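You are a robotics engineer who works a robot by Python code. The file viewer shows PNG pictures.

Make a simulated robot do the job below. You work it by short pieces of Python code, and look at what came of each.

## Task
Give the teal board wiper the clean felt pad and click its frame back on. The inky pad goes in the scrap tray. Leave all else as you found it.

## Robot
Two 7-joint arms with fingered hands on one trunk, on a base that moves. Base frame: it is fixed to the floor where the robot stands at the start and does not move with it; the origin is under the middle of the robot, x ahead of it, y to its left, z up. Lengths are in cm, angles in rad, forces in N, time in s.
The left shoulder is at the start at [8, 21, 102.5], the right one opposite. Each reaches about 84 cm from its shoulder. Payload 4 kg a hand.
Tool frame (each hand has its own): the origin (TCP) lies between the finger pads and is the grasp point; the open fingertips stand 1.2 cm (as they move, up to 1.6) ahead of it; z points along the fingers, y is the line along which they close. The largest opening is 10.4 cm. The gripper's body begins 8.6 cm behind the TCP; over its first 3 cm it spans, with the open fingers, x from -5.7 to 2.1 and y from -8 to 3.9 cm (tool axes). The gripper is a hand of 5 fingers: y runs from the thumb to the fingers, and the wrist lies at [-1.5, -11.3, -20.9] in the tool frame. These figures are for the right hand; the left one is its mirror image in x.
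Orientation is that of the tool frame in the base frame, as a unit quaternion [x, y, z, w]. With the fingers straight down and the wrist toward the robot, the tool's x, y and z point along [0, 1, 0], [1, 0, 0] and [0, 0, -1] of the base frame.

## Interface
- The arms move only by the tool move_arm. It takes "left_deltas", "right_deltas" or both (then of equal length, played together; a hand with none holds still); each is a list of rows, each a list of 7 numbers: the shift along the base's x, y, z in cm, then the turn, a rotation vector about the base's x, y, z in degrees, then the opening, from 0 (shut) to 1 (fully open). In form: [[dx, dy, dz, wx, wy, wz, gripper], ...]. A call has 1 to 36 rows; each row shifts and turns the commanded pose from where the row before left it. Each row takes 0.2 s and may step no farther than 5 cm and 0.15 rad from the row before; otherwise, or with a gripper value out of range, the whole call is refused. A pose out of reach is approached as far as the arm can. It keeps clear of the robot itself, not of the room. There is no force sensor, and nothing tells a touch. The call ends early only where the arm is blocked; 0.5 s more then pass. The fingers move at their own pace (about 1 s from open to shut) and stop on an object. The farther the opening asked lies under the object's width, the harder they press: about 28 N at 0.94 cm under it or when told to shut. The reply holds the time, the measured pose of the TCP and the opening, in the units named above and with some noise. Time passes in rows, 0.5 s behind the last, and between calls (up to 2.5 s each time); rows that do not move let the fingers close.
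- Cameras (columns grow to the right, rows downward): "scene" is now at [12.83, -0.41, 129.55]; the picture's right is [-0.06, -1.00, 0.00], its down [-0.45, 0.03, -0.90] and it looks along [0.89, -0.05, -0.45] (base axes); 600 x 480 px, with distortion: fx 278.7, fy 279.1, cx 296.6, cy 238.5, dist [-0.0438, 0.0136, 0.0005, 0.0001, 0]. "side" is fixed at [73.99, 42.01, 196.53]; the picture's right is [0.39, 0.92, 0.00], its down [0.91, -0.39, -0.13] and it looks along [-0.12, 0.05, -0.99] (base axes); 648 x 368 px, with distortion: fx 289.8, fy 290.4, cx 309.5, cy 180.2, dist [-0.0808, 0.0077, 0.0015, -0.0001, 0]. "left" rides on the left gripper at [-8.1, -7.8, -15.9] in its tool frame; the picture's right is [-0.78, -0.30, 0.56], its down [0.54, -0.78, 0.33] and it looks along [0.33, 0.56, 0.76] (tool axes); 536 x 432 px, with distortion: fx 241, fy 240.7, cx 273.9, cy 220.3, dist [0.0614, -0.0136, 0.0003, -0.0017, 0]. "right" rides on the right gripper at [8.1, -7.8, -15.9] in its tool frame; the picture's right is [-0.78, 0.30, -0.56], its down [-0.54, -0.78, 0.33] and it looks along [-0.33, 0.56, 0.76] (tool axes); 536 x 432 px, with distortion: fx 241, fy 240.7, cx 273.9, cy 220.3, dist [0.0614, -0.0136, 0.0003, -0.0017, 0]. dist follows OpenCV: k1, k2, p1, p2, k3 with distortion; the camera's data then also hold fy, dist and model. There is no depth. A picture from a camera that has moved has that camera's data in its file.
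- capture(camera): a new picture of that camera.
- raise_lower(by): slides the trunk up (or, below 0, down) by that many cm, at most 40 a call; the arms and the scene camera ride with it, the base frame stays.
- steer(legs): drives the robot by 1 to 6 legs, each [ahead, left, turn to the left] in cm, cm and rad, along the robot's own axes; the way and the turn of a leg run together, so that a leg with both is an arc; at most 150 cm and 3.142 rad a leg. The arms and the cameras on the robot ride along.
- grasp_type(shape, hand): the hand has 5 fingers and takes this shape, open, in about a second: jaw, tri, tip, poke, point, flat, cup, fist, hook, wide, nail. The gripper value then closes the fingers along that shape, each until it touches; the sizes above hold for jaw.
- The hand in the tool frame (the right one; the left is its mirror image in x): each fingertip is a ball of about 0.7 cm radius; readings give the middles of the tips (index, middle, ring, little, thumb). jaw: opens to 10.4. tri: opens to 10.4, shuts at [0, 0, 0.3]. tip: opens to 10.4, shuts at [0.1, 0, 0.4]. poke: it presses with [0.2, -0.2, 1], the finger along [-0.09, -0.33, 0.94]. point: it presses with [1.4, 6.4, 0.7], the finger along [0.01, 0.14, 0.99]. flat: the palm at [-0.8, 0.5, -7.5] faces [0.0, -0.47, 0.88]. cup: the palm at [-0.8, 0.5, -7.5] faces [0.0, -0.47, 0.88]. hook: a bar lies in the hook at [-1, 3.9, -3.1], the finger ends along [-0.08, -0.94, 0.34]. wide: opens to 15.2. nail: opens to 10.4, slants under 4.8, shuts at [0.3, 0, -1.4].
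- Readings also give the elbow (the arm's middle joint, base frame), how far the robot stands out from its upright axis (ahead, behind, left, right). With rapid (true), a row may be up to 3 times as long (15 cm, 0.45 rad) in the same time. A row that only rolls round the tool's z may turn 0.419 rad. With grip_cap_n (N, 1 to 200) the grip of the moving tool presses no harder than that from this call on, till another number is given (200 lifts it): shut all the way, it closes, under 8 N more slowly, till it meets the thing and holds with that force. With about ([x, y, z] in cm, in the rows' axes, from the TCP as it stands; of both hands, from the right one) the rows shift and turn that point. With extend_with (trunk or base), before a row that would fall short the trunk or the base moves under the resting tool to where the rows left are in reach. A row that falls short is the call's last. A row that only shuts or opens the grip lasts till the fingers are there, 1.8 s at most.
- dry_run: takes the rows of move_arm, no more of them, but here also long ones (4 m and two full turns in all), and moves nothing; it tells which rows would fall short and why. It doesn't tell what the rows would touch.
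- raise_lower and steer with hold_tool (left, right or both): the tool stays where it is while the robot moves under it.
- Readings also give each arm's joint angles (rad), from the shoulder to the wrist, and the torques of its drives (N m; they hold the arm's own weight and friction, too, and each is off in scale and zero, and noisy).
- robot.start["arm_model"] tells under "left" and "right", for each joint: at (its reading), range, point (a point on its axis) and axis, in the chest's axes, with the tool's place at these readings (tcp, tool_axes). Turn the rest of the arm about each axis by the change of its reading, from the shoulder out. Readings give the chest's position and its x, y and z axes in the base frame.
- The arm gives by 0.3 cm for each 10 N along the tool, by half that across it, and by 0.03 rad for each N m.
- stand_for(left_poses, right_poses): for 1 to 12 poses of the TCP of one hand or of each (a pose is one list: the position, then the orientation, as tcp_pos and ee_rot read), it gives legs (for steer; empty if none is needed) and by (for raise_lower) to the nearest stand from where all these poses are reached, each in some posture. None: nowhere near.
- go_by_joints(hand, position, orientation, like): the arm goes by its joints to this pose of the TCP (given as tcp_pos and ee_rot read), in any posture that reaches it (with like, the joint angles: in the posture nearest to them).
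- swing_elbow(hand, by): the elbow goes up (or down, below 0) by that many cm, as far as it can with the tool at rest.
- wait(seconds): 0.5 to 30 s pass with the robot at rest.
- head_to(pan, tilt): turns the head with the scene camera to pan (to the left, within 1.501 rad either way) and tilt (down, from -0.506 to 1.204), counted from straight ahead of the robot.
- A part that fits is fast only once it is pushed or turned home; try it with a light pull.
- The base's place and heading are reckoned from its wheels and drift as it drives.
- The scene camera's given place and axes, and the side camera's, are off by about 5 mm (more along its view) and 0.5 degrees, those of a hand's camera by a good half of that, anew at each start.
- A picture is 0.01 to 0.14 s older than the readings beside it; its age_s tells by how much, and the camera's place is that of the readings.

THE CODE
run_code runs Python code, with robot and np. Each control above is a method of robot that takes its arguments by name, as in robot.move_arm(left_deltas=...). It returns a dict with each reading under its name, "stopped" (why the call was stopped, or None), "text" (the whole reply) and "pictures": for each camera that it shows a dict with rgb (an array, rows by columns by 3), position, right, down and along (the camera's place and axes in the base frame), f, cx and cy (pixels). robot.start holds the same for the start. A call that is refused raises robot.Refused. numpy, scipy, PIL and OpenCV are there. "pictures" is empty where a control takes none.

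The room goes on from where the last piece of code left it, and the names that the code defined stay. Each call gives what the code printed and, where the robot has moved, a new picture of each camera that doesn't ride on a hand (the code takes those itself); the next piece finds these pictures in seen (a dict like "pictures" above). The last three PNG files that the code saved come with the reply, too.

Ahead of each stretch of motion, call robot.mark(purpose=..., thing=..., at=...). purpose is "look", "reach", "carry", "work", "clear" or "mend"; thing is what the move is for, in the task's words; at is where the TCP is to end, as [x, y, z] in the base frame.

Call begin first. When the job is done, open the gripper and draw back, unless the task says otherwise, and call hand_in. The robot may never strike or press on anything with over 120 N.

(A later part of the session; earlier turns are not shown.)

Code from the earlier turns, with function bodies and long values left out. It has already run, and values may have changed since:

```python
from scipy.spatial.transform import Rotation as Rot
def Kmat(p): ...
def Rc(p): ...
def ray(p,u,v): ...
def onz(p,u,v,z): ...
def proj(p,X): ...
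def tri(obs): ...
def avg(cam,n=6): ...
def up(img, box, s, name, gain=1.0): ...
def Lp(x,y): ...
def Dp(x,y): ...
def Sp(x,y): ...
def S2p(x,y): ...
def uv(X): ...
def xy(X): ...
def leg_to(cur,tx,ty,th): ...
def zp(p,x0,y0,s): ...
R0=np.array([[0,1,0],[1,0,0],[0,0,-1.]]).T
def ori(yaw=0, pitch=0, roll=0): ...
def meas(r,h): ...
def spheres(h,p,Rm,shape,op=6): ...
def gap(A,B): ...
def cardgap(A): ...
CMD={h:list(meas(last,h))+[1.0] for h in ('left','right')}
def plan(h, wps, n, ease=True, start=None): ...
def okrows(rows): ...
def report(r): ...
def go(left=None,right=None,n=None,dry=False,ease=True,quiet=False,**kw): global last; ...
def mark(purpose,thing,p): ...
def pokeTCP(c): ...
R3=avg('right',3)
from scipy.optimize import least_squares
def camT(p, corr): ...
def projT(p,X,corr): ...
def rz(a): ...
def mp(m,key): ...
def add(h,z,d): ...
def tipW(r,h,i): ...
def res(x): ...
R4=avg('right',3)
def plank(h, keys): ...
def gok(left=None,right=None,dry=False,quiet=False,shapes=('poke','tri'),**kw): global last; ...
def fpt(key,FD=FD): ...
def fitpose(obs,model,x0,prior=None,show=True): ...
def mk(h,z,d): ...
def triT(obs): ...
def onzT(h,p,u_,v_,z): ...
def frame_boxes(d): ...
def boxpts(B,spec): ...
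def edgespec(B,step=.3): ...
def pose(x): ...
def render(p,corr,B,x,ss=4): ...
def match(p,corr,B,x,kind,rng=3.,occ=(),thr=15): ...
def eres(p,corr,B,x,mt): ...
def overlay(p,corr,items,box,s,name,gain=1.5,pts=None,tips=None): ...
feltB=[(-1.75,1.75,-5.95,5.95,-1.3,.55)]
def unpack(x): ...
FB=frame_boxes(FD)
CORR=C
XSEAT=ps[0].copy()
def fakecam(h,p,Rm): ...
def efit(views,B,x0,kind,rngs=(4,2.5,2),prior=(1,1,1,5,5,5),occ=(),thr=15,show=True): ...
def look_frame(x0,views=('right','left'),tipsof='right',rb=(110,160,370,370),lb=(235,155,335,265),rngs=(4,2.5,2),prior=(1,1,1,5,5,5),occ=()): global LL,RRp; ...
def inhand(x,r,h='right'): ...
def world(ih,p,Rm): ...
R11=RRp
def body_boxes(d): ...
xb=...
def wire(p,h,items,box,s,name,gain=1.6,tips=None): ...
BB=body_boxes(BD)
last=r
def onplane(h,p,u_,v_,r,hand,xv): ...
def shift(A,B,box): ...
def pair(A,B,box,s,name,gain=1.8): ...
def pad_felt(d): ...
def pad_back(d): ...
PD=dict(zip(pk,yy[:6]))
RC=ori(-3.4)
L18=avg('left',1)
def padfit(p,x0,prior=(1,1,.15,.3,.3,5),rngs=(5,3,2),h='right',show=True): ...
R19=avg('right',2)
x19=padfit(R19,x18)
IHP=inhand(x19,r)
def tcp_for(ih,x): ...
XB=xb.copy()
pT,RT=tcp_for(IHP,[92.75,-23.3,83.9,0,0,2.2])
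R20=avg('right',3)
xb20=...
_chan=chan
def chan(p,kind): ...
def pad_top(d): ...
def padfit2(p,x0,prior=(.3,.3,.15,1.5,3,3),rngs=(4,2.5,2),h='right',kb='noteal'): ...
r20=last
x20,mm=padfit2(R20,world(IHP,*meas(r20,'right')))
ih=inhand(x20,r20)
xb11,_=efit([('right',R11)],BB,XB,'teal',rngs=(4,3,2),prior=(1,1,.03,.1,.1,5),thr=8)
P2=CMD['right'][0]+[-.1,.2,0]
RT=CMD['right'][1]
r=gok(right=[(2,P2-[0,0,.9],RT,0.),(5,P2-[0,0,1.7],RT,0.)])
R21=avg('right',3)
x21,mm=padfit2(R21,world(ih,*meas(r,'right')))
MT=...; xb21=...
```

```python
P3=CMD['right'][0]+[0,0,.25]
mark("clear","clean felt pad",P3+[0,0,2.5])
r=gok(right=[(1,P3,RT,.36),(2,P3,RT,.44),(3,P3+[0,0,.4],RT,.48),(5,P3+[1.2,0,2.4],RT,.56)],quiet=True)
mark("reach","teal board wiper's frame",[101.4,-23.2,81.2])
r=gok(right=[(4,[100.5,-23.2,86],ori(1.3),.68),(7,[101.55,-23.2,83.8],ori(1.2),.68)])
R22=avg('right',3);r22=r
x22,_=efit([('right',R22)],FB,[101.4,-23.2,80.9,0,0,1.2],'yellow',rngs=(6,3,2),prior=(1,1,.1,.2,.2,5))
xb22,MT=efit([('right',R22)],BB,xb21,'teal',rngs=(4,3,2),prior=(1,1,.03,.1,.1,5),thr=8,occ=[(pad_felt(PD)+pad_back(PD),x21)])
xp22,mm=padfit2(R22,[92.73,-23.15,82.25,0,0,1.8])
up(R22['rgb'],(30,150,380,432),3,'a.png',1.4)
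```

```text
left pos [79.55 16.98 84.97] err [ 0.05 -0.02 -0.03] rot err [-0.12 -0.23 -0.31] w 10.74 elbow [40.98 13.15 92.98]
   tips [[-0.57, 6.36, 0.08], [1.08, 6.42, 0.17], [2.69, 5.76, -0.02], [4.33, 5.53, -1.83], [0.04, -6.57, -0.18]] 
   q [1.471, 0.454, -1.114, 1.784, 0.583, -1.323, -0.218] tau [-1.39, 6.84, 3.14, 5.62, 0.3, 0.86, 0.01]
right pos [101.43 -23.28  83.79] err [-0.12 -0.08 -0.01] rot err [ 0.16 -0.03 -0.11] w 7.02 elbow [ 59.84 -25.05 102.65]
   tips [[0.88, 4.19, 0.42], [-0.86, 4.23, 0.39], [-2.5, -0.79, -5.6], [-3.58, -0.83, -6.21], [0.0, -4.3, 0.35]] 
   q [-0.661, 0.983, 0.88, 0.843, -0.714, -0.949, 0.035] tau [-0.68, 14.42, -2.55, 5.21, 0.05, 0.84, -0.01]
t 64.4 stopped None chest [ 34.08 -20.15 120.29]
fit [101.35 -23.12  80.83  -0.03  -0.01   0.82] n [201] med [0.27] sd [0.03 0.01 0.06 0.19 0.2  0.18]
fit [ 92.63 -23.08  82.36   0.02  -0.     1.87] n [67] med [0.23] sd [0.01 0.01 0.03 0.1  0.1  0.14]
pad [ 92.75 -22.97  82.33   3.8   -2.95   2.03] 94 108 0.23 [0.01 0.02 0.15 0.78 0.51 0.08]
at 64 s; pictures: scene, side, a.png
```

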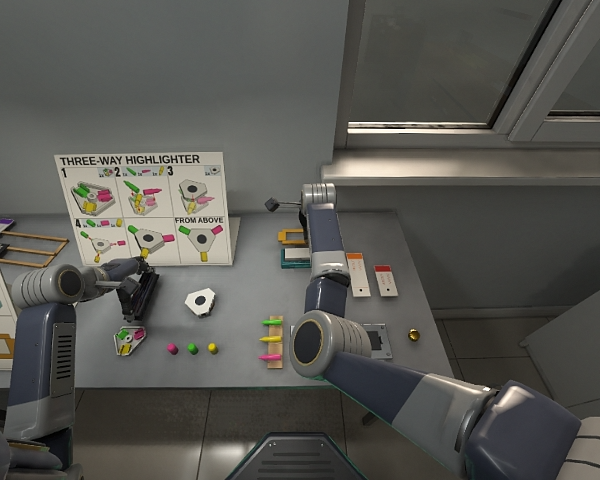

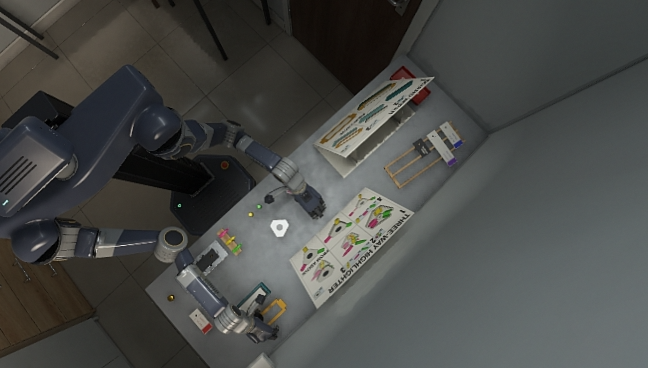

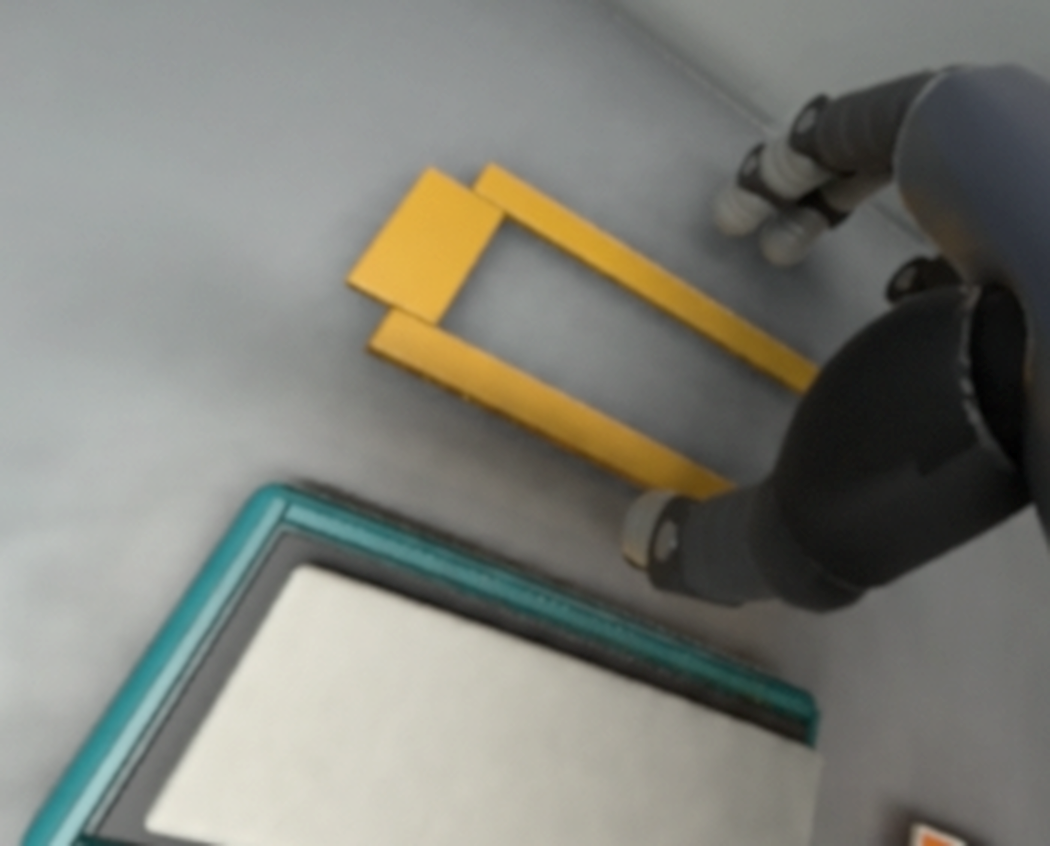

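```python
xq,mm2=padfit2(R22,[92.6,-23.1,82.25,0,0,1.8],prior=(.3,.3,.03,.05,.05,3))
overlay(R22,CORR['right'],[(pad_top(PD),xq,(255,0,0)),(pad_back(PD),xq,(0,255,0))],(30,300,320,432),4,'a.png',gain=1.4,pts=mm2[:,4:6])
overlay(R22,CORR['right'],[(pad_top(PD),xp22,(255,0,0)),(pad_back(PD),xp22,(0,255,0))],(30,300,320,432),4,'b.png',gain=1.4,pts=mm[:,4:6])
m=match(R22,CORR['right'],pad_top(PD),xq,'white',2.5,thr=15)
def f(y): return np.r_[eres(R22,CORR['right'],pad_top(PD),y,m)/.3,(y-xq)/np.array([1,1,1,10,10,5])]
s=least_squares(f,xq,loss='soft_l1');print(s.x,np.sqrt(np.diag(np.linalg.inv(s.jac.T@s.jac))))
```

```text
pad [ 92.69 -23.14  82.26  -0.    -0.01   2.02] 98 67 0.19 [0.01 0.01 0.03 0.05 0.05 0.09]
[ 92.67 -23.1   82.41   0.53   0.77   2.01] [0.03 0.01 0.03 0.3  1.39 0.03]
at 64 s; pictures: a.png, b.png
```

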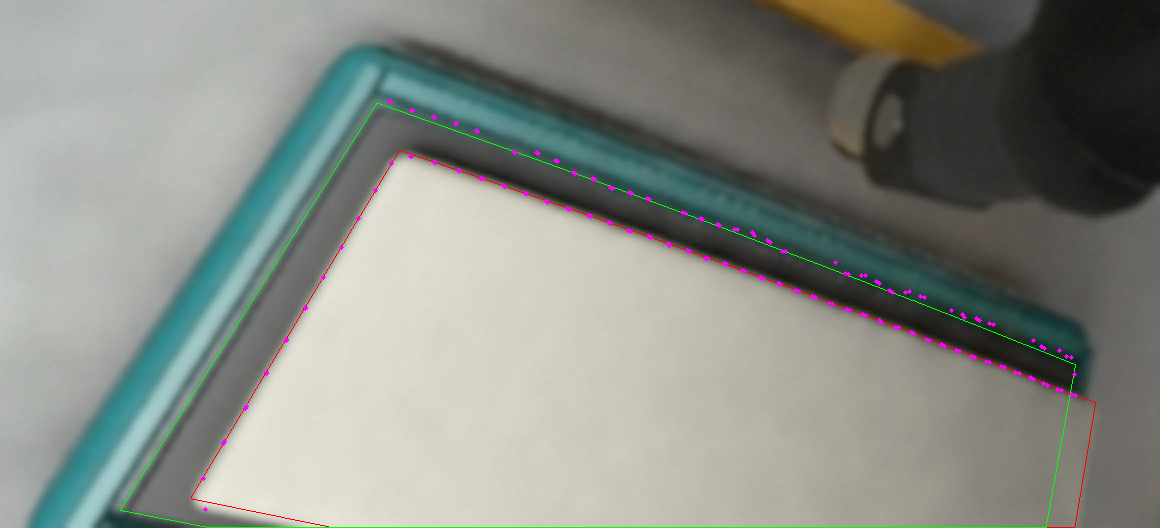

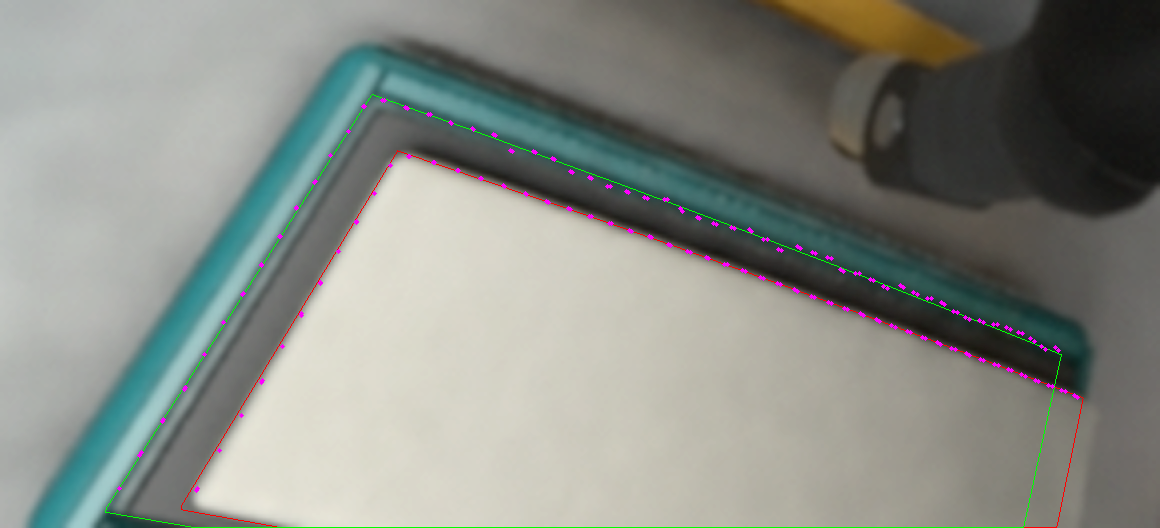

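```python
RFr=ori(0.6);PF=np.array([101.52,-23.08,81.08])
r=gok(right=[(4,PF,RFr,.62)],quiet=True);print(meas(r,'right')[0],r['right_joint torques'],r['right_fingertips'])
r=gok(right=[(1,PF,RFr,0.),(2,PF,RFr,0.)],grip_cap_n=5)
x23=look_frame(x22,views=('right',),prior=(1,1,.1,.3,.3,5));IHF=inhand(x23,last);print(IHF[0],Rot.from_matrix(R0@IHF[1]).as_rotvec(degrees=True))
```

```text
[101.47 -23.1   81.28] [0.38, 13.77, -2.77, 4.49, 0.02, 0.73, 0.01] [[0.97, 3.88, 0.36], [-0.93, 3.9, 0.45], [-2.59, -0.79, -5.48], [-3.58, -0.83, -6.21], [-0.05, -4.01, 0.29]]
left pos [79.54 16.98 84.97] err [ 0.04 -0.02 -0.03] rot err [-0.12 -0.23 -0.31] w 10.6 elbow [40.98 13.15 92.98]
   tips [[-0.61, 6.33, -0.03], [1.08, 6.42, 0.17], [2.69, 5.76, -0.02], [4.33, 5.53, -1.83], [-0.13, -6.65, -0.12]] 
   q [1.471, 0.454, -1.114, 1.782, 0.583, -1.323, -0.218] tau [-1.49, 7.16, 3.0, 5.71, 0.29, 0.83, 0.06]
right pos [101.48 -23.12  81.26] err [-0.04 -0.04  0.18] rot err [ 0.    0.   -0.18] w 5.25 elbow [ 59.66 -26.04 102.18]
   tips [[0.85, 3.26, 0.52], [-0.93, 3.35, 0.41], [-2.51, -0.68, -5.68], [-3.59, -0.75, -6.28], [-0.03, -3.52, 0.28]] 
   q [-0.642, 0.956, 0.873, 0.777, -0.726, -0.881, 0.084] tau [0.28, 13.61, -2.13, 4.52, -0.07, 0.54, 0.0]
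t 66.8 stopped None chest [ 34.05 -20.14 120.29]
fit [101.37 -23.23  80.95   0.02  -0.11   0.75] n [169] med [0.3] sd [0.04 0.01 0.06 0.27 0.29 0.22]
tips in frame [array([ 3.38,  0.93, -0.22]), array([ 3.46, -0.85, -0.11]), array([-3.4 ,  0.09,  0.04])]
[-0.1  -0.12  0.31] [ 0.02 -0.11  0.33]
at 67 s; pictures: scene, side, b.png
```

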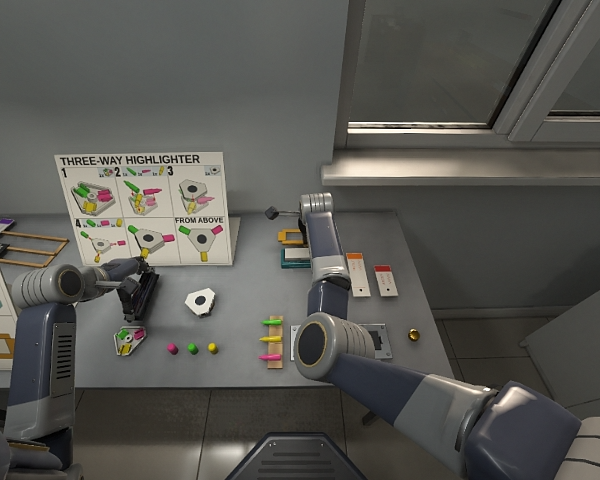

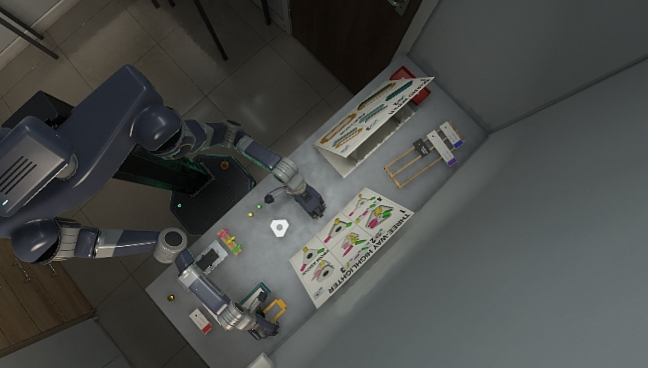

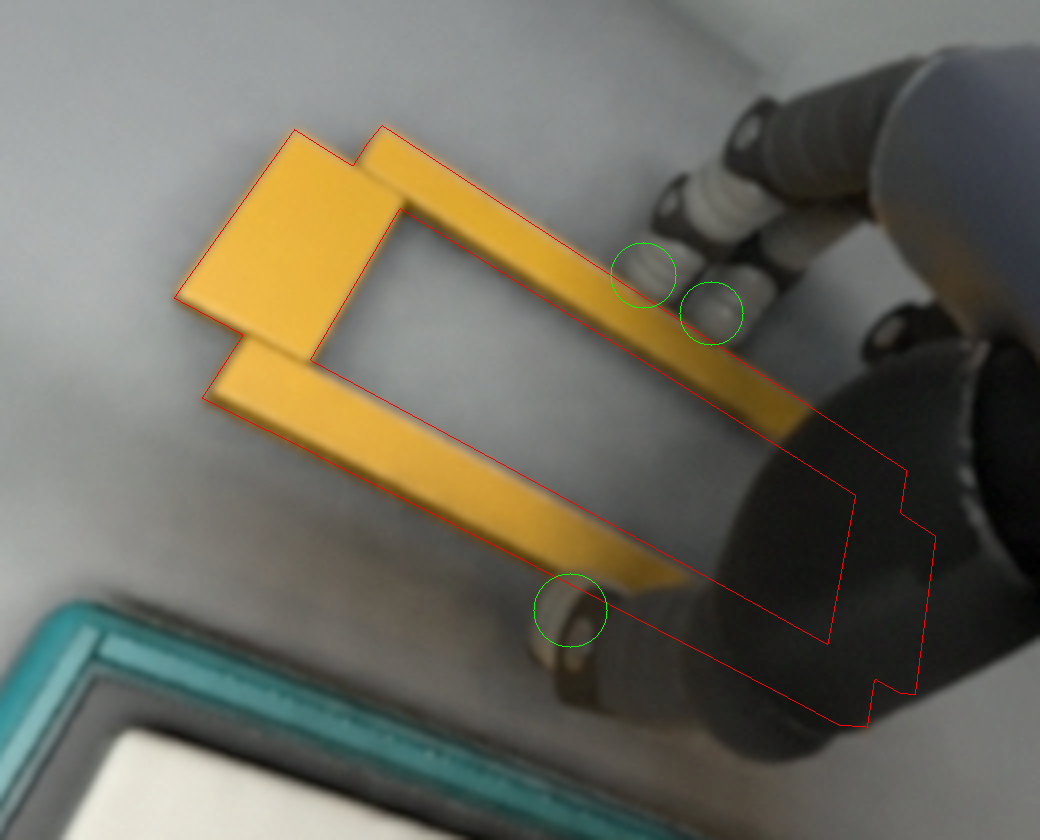

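```python
mark("carry","teal board wiper's frame",[92.7,-23.1,83.5])
r=gok(right=[(4,PF+[0,0,1.2],RFr,0.)])
x24=look_frame(world(IHF,*meas(r,'right')),views=('right',),prior=(.5,.5,.3,3,3,3));ih=inhand(x24,last);print(ih[0],Rot.from_matrix(R0@ih[1]).as_rotvec(degrees=True))
L24=avg('left',1);pair(L18,L24,(230,175,380,395),4,'a.png',1.5)
```

```text
left pos [79.55 16.99 84.97] err [ 0.05 -0.01 -0.03] rot err [-0.12 -0.23 -0.31] w 10.7 elbow [41.25 12.92 93.01]
   tips [[-0.61, 6.33, -0.03], [1.13, 6.43, 0.13], [2.69, 5.76, -0.02], [4.33, 5.53, -1.83], [0.02, -6.52, -0.11]] 
   q [1.473, 0.452, -1.115, 1.782, 0.581, -1.319, -0.222] tau [-1.06, 6.58, 2.73, 5.5, 0.26, 0.94, 0.04]
right pos [101.35 -23.09  82.36] err [-0.17 -0.01  0.08] rot err [ 0.    0.   -0.08] w 5.15 elbow [ 59.76 -25.19 102.51]
   tips [[0.85, 3.26, 0.52], [-0.93, 3.35, 0.41], [-2.44, -0.47, -6.42], [-3.72, -0.6, -6.92], [-0.03, -3.52, 0.28]] 
   q [-0.658, 0.974, 0.897, 0.805, -0.738, -0.904, 0.063] tau [-0.03, 14.58, -2.57, 4.98, -0.1, 0.84, 0.05]
t 68.1 stopped None chest [ 34.05 -20.19 120.35]
fit [101.26 -23.26  81.93   1.35  -3.73   0.17] n [169] med [0.29] sd [0.05 0.01 0.12 0.77 1.14 0.35]
tips in frame [array([ 3.33,  1.04, -0.34]), array([ 3.44, -0.73, -0.19]), array([-3.42,  0.13,  0.37])]
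[-0.18 -0.09  0.43] [ 1.34 -3.73 -0.34]
at 68 s; pictures: scene, side, b.png, a.png
```

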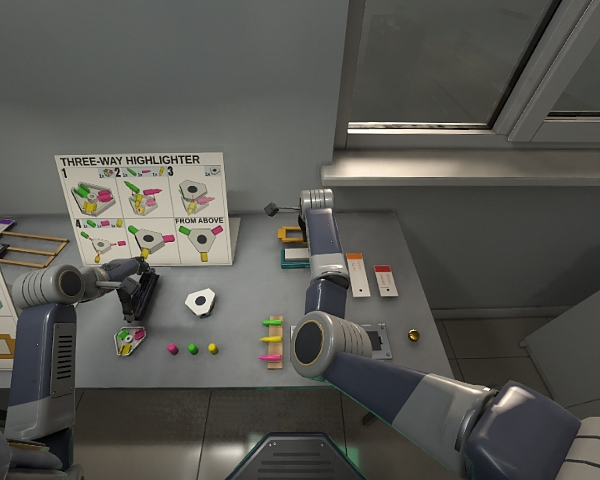

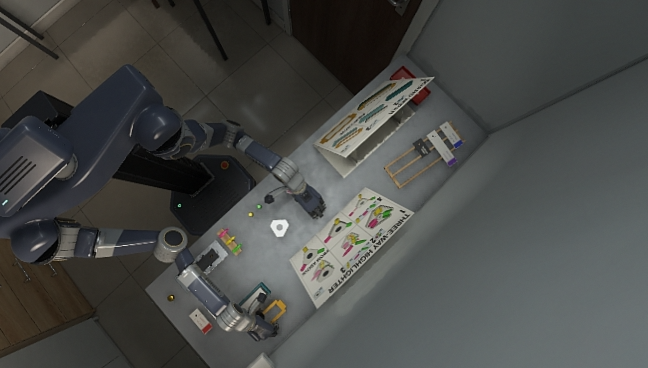

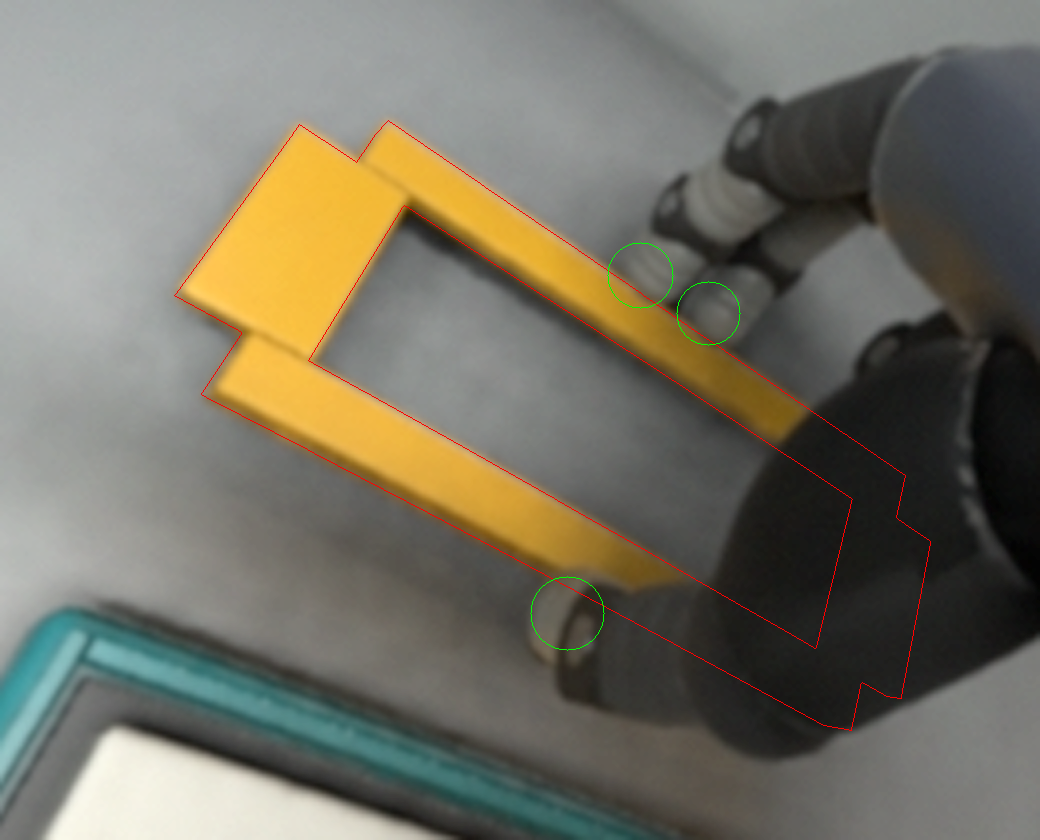

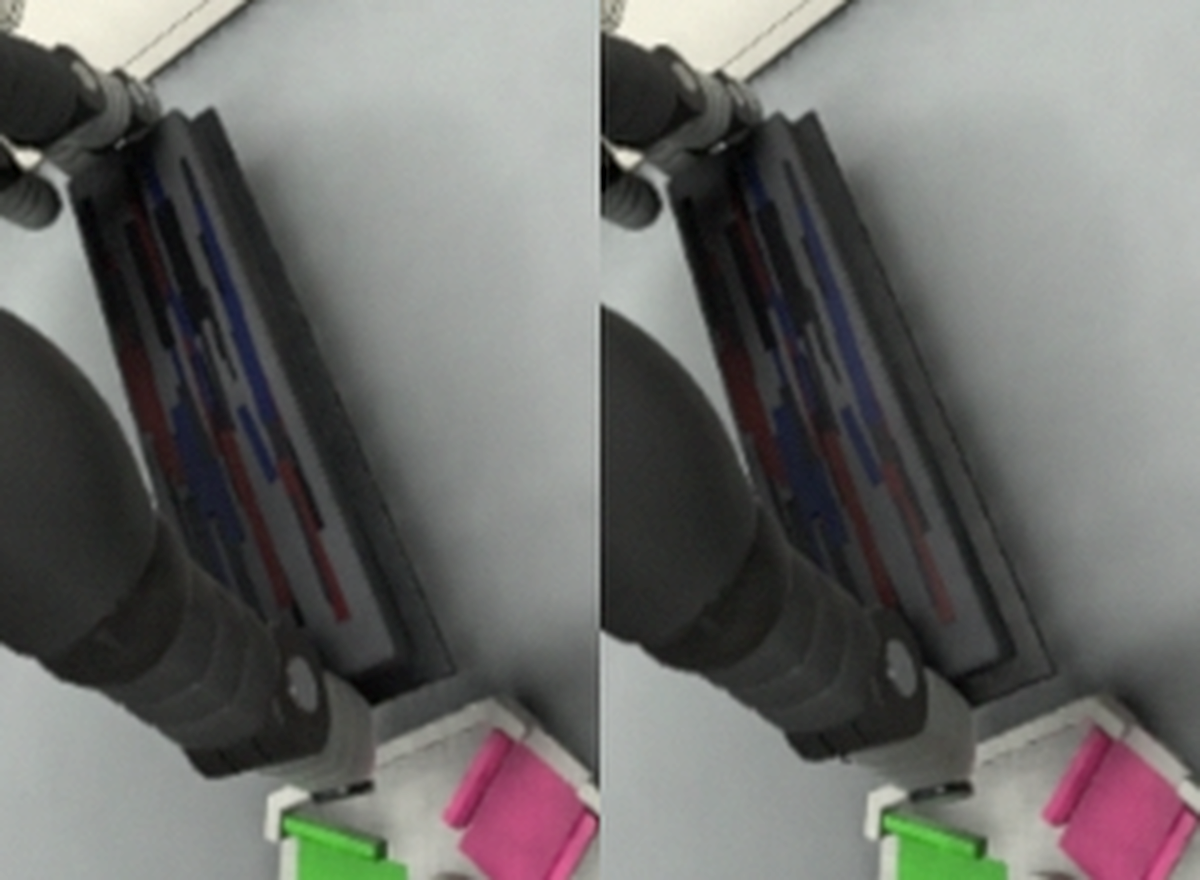

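```python
R24=RRp;r24=last
print([ (k,type(v)) for k,v in globals().items() if k in('R23',)])
_chan2=chan
def chan(p,kind):
    if kind=='yellow':
        I=p['rgb'].astype(float);Y=(I[...,0]+I[...,1])/2-I[...,2]
        return 130*Y/((I[...,0]+I[...,1])/2+25)
    return _chan2(p,kind)
for p_,x_ in ((R22,x22),(R24,x24)):
    x_,MT=efit([('right',p_)],FB,np.r_[x_[:3],0,0,x_[5]],'yellow',prior=(.5,.5,.3,3,3,3))
    overlay(p_,CORR['right'],[(FB,x_,(255,0,0))],(140,180,320,330),6,'a.png' if p_ is R22 else 'b.png',pts=MT[0][:,4:6],gain=1.2)
chanN=chan;chan=_chan2
x_,MT=efit([('right',R22)],FB,x22,'yellow',prior=(.5,.5,.3,3,3,3))
```

```text
[]
fit [101.29 -23.09  80.88   0.26  -2.56   1.  ] n [200] med [0.21] sd [0.04 0.01 0.1  0.75 1.   0.28]
fit [101.22 -23.23  82.09   1.51  -2.07   0.47] n [168] med [0.22] sd [0.04 0.01 0.11 0.75 0.97 0.34]
fit [101.4  -23.13  80.51   0.11  -5.25   0.79] n [202] med [0.32] sd [0.04 0.01 0.11 0.88 1.26 0.32]
at 68 s; pictures: a.png, b.png
```

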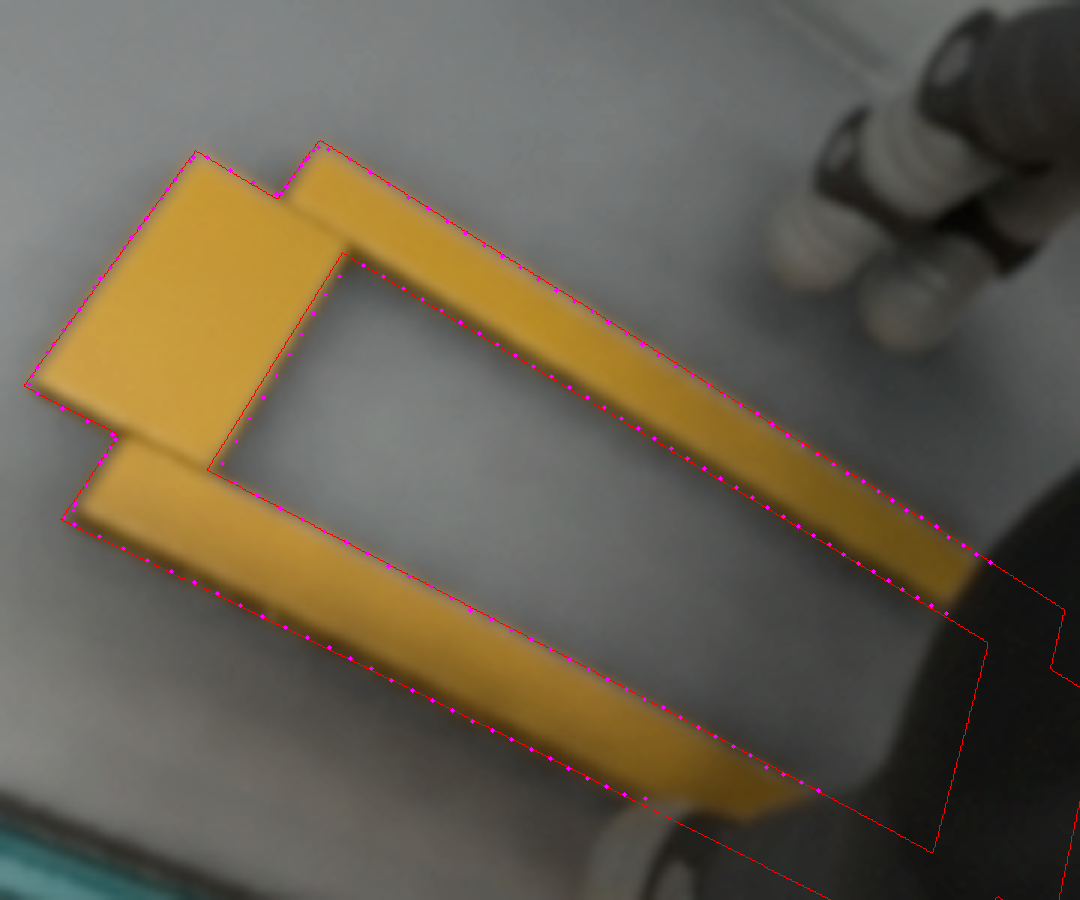

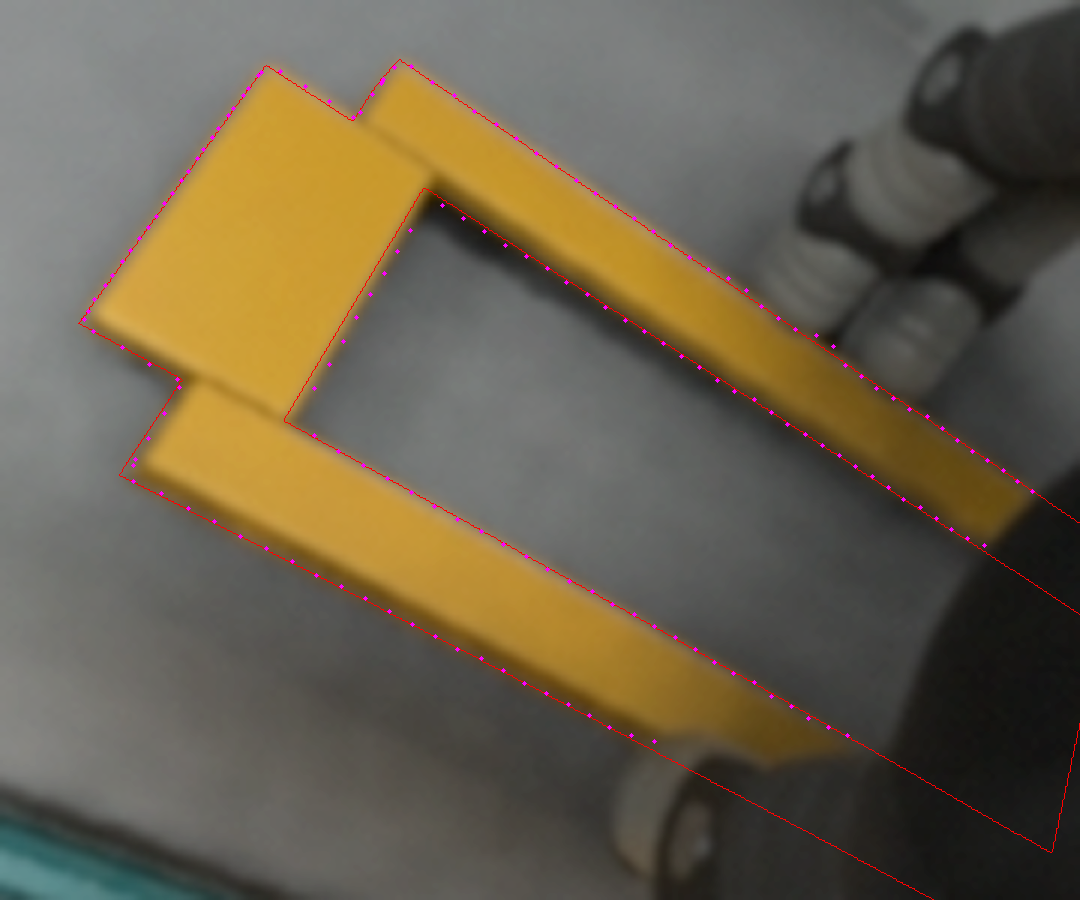

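```python
chan=chanN
x24,_=efit([('right',R24)],FB,np.r_[x24[:2],meas(r24,'right')[0][2]-.33,0,0,x24[5]],'yellow',prior=(.5,.5,.03,.2,.2,3));IHF=inhand(x24,r24);print(IHF[0])
pT,RT=tcp_for(IHF,[92.72,-23.13,84.65,0,0,1.95]);print(pT)
r=gok(right=[(4,[100.9,-23.08,85.1],ori(.8),0.),(9,[94,-23.05,85.5],ori(1.8),0.),(12,pT+[.08,0.03,0],RT,0.)])
R25=avg('right',3);r25=r
def rel(p,r,IH,zpad=82.25):
    xw=world(IH,*meas(r,'right'))
    xf,MT=efit([('right',p)],FB,xw,'yellow',prior=(.5,.5,.03,.3,.3,3))
    return xf,MT
x25,MT=rel(R25,r,IHF)
up(R25['rgb'],(125,175,335,355),6,'a.png',1.4)
wire(R25,'right',[(pad_felt(PD)[0],(1.33,),xq,(255,0,0)),(BB[0],(0,-2.2),xb21,(255,255,0)),((-1.73,1.73,-5.99,5.99),(0,),x25,(0,255,0))],(125,175,335,355),6,'b.png',gain=1.4)
```

```text
fit [101.26 -23.23  82.06   0.07  -0.14   0.35] n [164] med [0.26] sd [0.02 0.01 0.03 0.19 0.19 0.18]
[-0.14 -0.09  0.3 ]
[ 92.8  -22.99  84.95]
left pos [79.56 16.97 84.96] err [ 0.06 -0.03 -0.04] rot err [-0.12 -0.23 -0.31] w 10.69 elbow [41.05 13.3  92.98]
   tips [[-0.61, 6.33, -0.03], [1.13, 6.43, 0.13], [2.69, 5.76, -0.02], [4.33, 5.53, -1.83], [-0.06, -6.55, -0.08]] 
   q [1.471, 0.454, -1.114, 1.782, 0.581, -1.321, -0.218] tau [-1.27, 6.8, 2.96, 5.62, 0.32, 0.87, 0.06]
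right pos [ 92.86 -22.98  85.01] err [-0.02 -0.02  0.06] rot err [ 0.1   0.02 -0.2 ] w 5.15 elbow [ 51.86 -23.76  98.38]
   tips [[0.85, 3.26, 0.52], [-0.93, 3.35, 0.41], [-2.44, -0.47, -6.42], [-3.72, -0.6, -6.92], [-0.03, -3.52, 0.28]] 
   q [-0.942, 0.787, 0.962, 1.307, -0.613, -1.136, -0.038] tau [0.12, 12.15, -3.62, 4.9, -0.03, 0.71, 0.05]
t 71.0 stopped None chest [ 33.9  -20.16 120.29]
fit [ 92.66 -23.1   84.73   0.3   -0.25   1.63] n [160] med [0.46] sd [0.02 0.01 0.03 0.29 0.28 0.21]
at 71 s; pictures: scene, side, a.png, b.png
```

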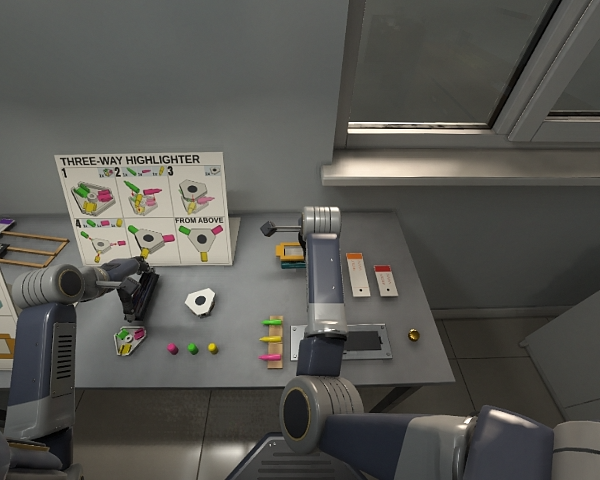

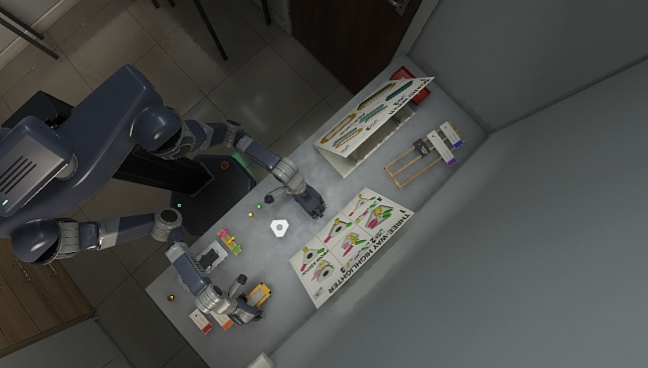

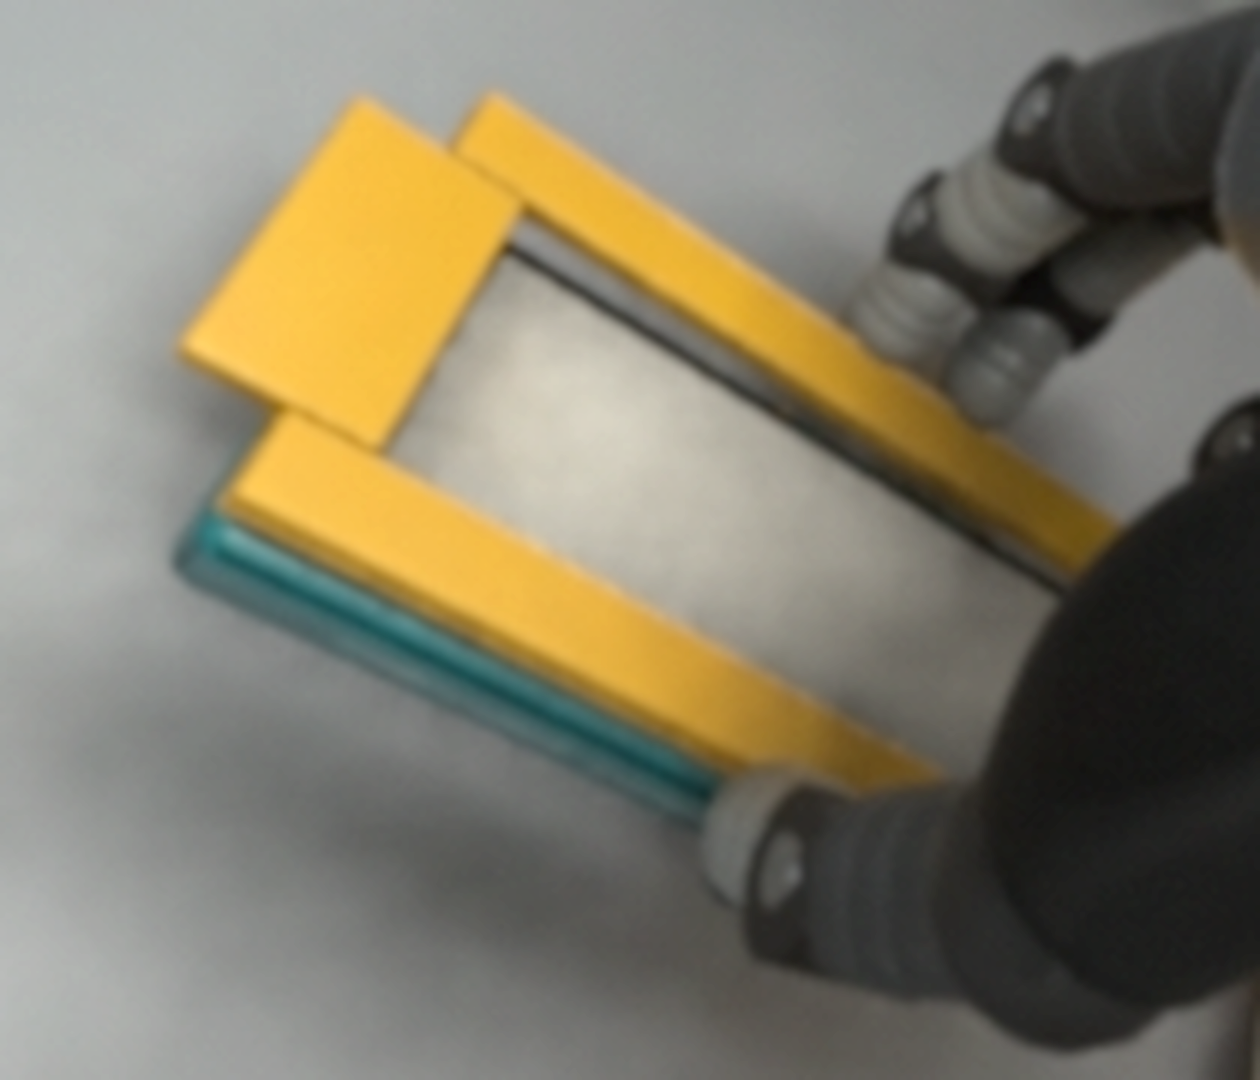

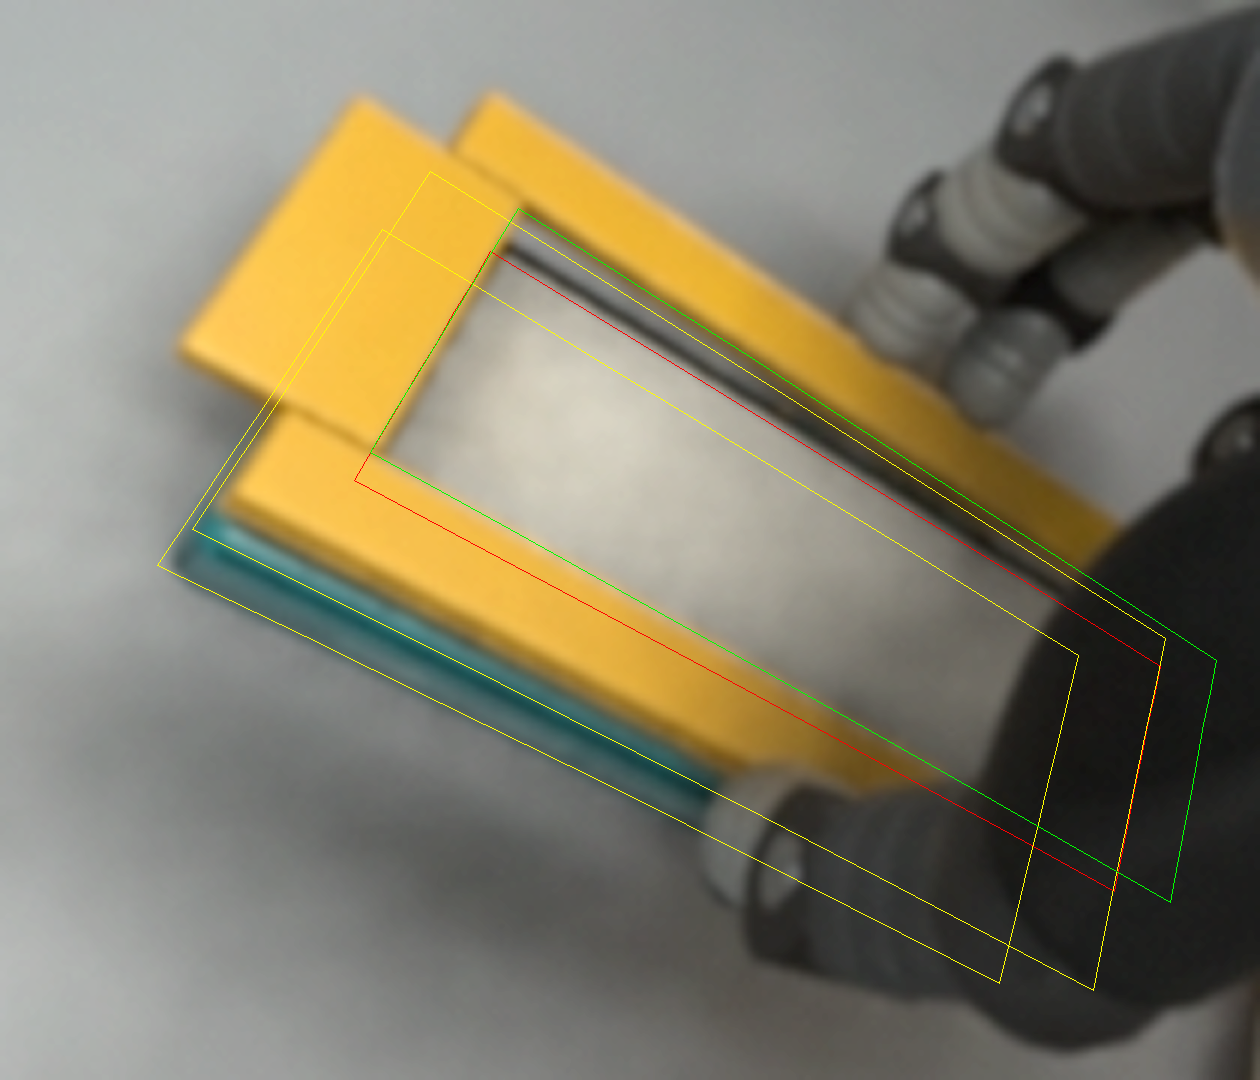

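```python
xq25,m=efit([('right',R25)],pad_top(PD),[92.75,-23.15,82.26,0,0,1.9],'white',rngs=(2.5,2),prior=(.5,.05,.01,.02,.02,3),occ=[(FB,x25)],thr=20)
xb25,m2=efit([('right',R25)],BB,xb21,'teal',rngs=(3,2),prior=(1,1,.01,.05,.05,3),thr=6,occ=[(FB,x25)])
chan=_chan2;xalt,_=efit([('right',R25)],FB,x25,'yellow',prior=(.5,.5,.03,.3,.3,3));
for p_ in (R4,R3): efit([('right',p_)],FB,XSEAT,'yellow',prior=(.5,.5,.01,.05,.05,3),occ=[(feltB,XSEAT)]);efit([('right',p_)],BB,np.r_[XSEAT[:2],82.36,0,0,XSEAT[5]],'teal',rngs=(3,2),prior=(1,1,.01,.05,.05,3),thr=6,occ=[(FB,XSEAT)])
chan=chanN
overlay(R25,CORR['right'],[(FB,x25,(255,0,0))],(125,175,335,355),6,'a.png',pts=np.r_[m[0][:,4:6],m2[0][:,4:6],MT[0][:,4:6]],gain=1.3)
```

```text
fit [ 92.76 -23.15  82.26  -0.     0.     1.9 ] n [32] med [0.08] sd [0.02 0.05 0.01 0.02 0.02 0.35]
fit [ 92.8  -23.26  82.36   0.02  -0.01   1.83] n [27] med [0.25] sd [0.03 0.06 0.01 0.05 0.05 0.46]
fit [ 92.67 -23.13  84.75   0.55  -0.43   1.35] n [151] med [0.27] sd [0.02 0.01 0.03 0.27 0.28 0.21]
fit [ 92.56 -23.2   83.09  -0.01  -0.01   0.68] n [85] med [0.2] sd [0.01 0.02 0.01 0.05 0.05 0.13]
fit [ 92.58 -23.29  82.36  -0.    -0.     0.44] n [49] med [0.21] sd [0.01 0.03 0.01 0.05 0.05 0.21]
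fit [ 92.54 -23.33  83.09  -0.01  -0.     0.64] n [115] med [0.07] sd [0.01 0.02 0.01 0.05 0.05 0.13]
fit [ 92.55 -23.42  82.36   0.    -0.     0.43] n [51] med [0.14] sd [0.01 0.04 0.01 0.05 0.05 0.2 ]
at 71 s; pictures: a.png
```

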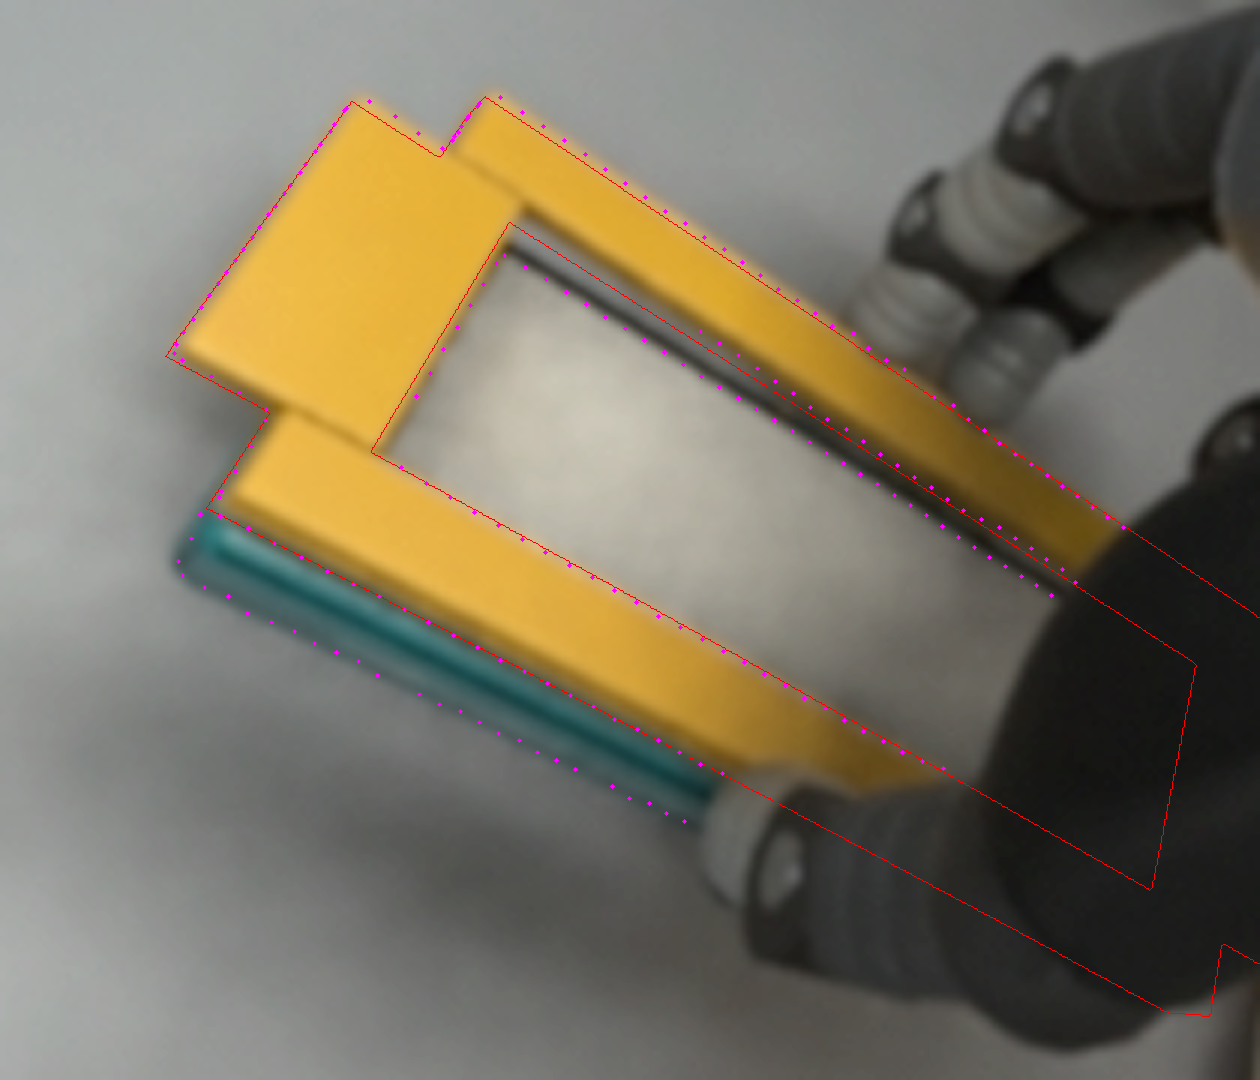

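```python
for ch in (chanN,_chan2):
    chan=ch
    for p_,r_,x_ in ((R24,r24,x24),(R25,r25,x25)):
        x_,_=efit([('right',p_)],FB,x_,'yellow',prior=(.5,.5,.1,5,1,3));ih=inhand(x_,r_);print('   in hand',ih[0],Rot.from_matrix(R0@ih[1]).as_rotvec(degrees=True))
chan=chanN
pair(R24,R25,(140,180,320,330),4,'a.png',1.2)
```

```text
fit [101.21 -23.24  82.13   1.73  -1.33   0.58] n [170] med [0.24] sd [0.03 0.01 0.07 0.69 0.63 0.31]
   in hand [-0.15 -0.14  0.23] [ 1.73 -1.34  0.06]
fit [ 92.62 -23.12  84.8    2.44  -1.25   2.06] n [164] med [0.24] sd [0.03 0.01 0.07 0.69 0.64 0.31]
   in hand [-0.13 -0.24  0.21] [ 2.38 -1.45  0.15]
fit [101.23 -23.26  82.09   1.39  -1.1    0.25] n [172] med [0.27] sd [0.03 0.01 0.07 0.63 0.73 0.3 ]
   in hand [-0.18 -0.12  0.27] [ 1.39 -1.1  -0.27]
fit [ 92.66 -23.13  84.73   1.54  -1.08   1.67] n [147] med [0.23] sd [0.03 0.01 0.07 0.63 0.68 0.3 ]
   in hand [-0.14 -0.2   0.28] [ 1.49 -1.26 -0.24]
at 71 s; pictures: a.png
```

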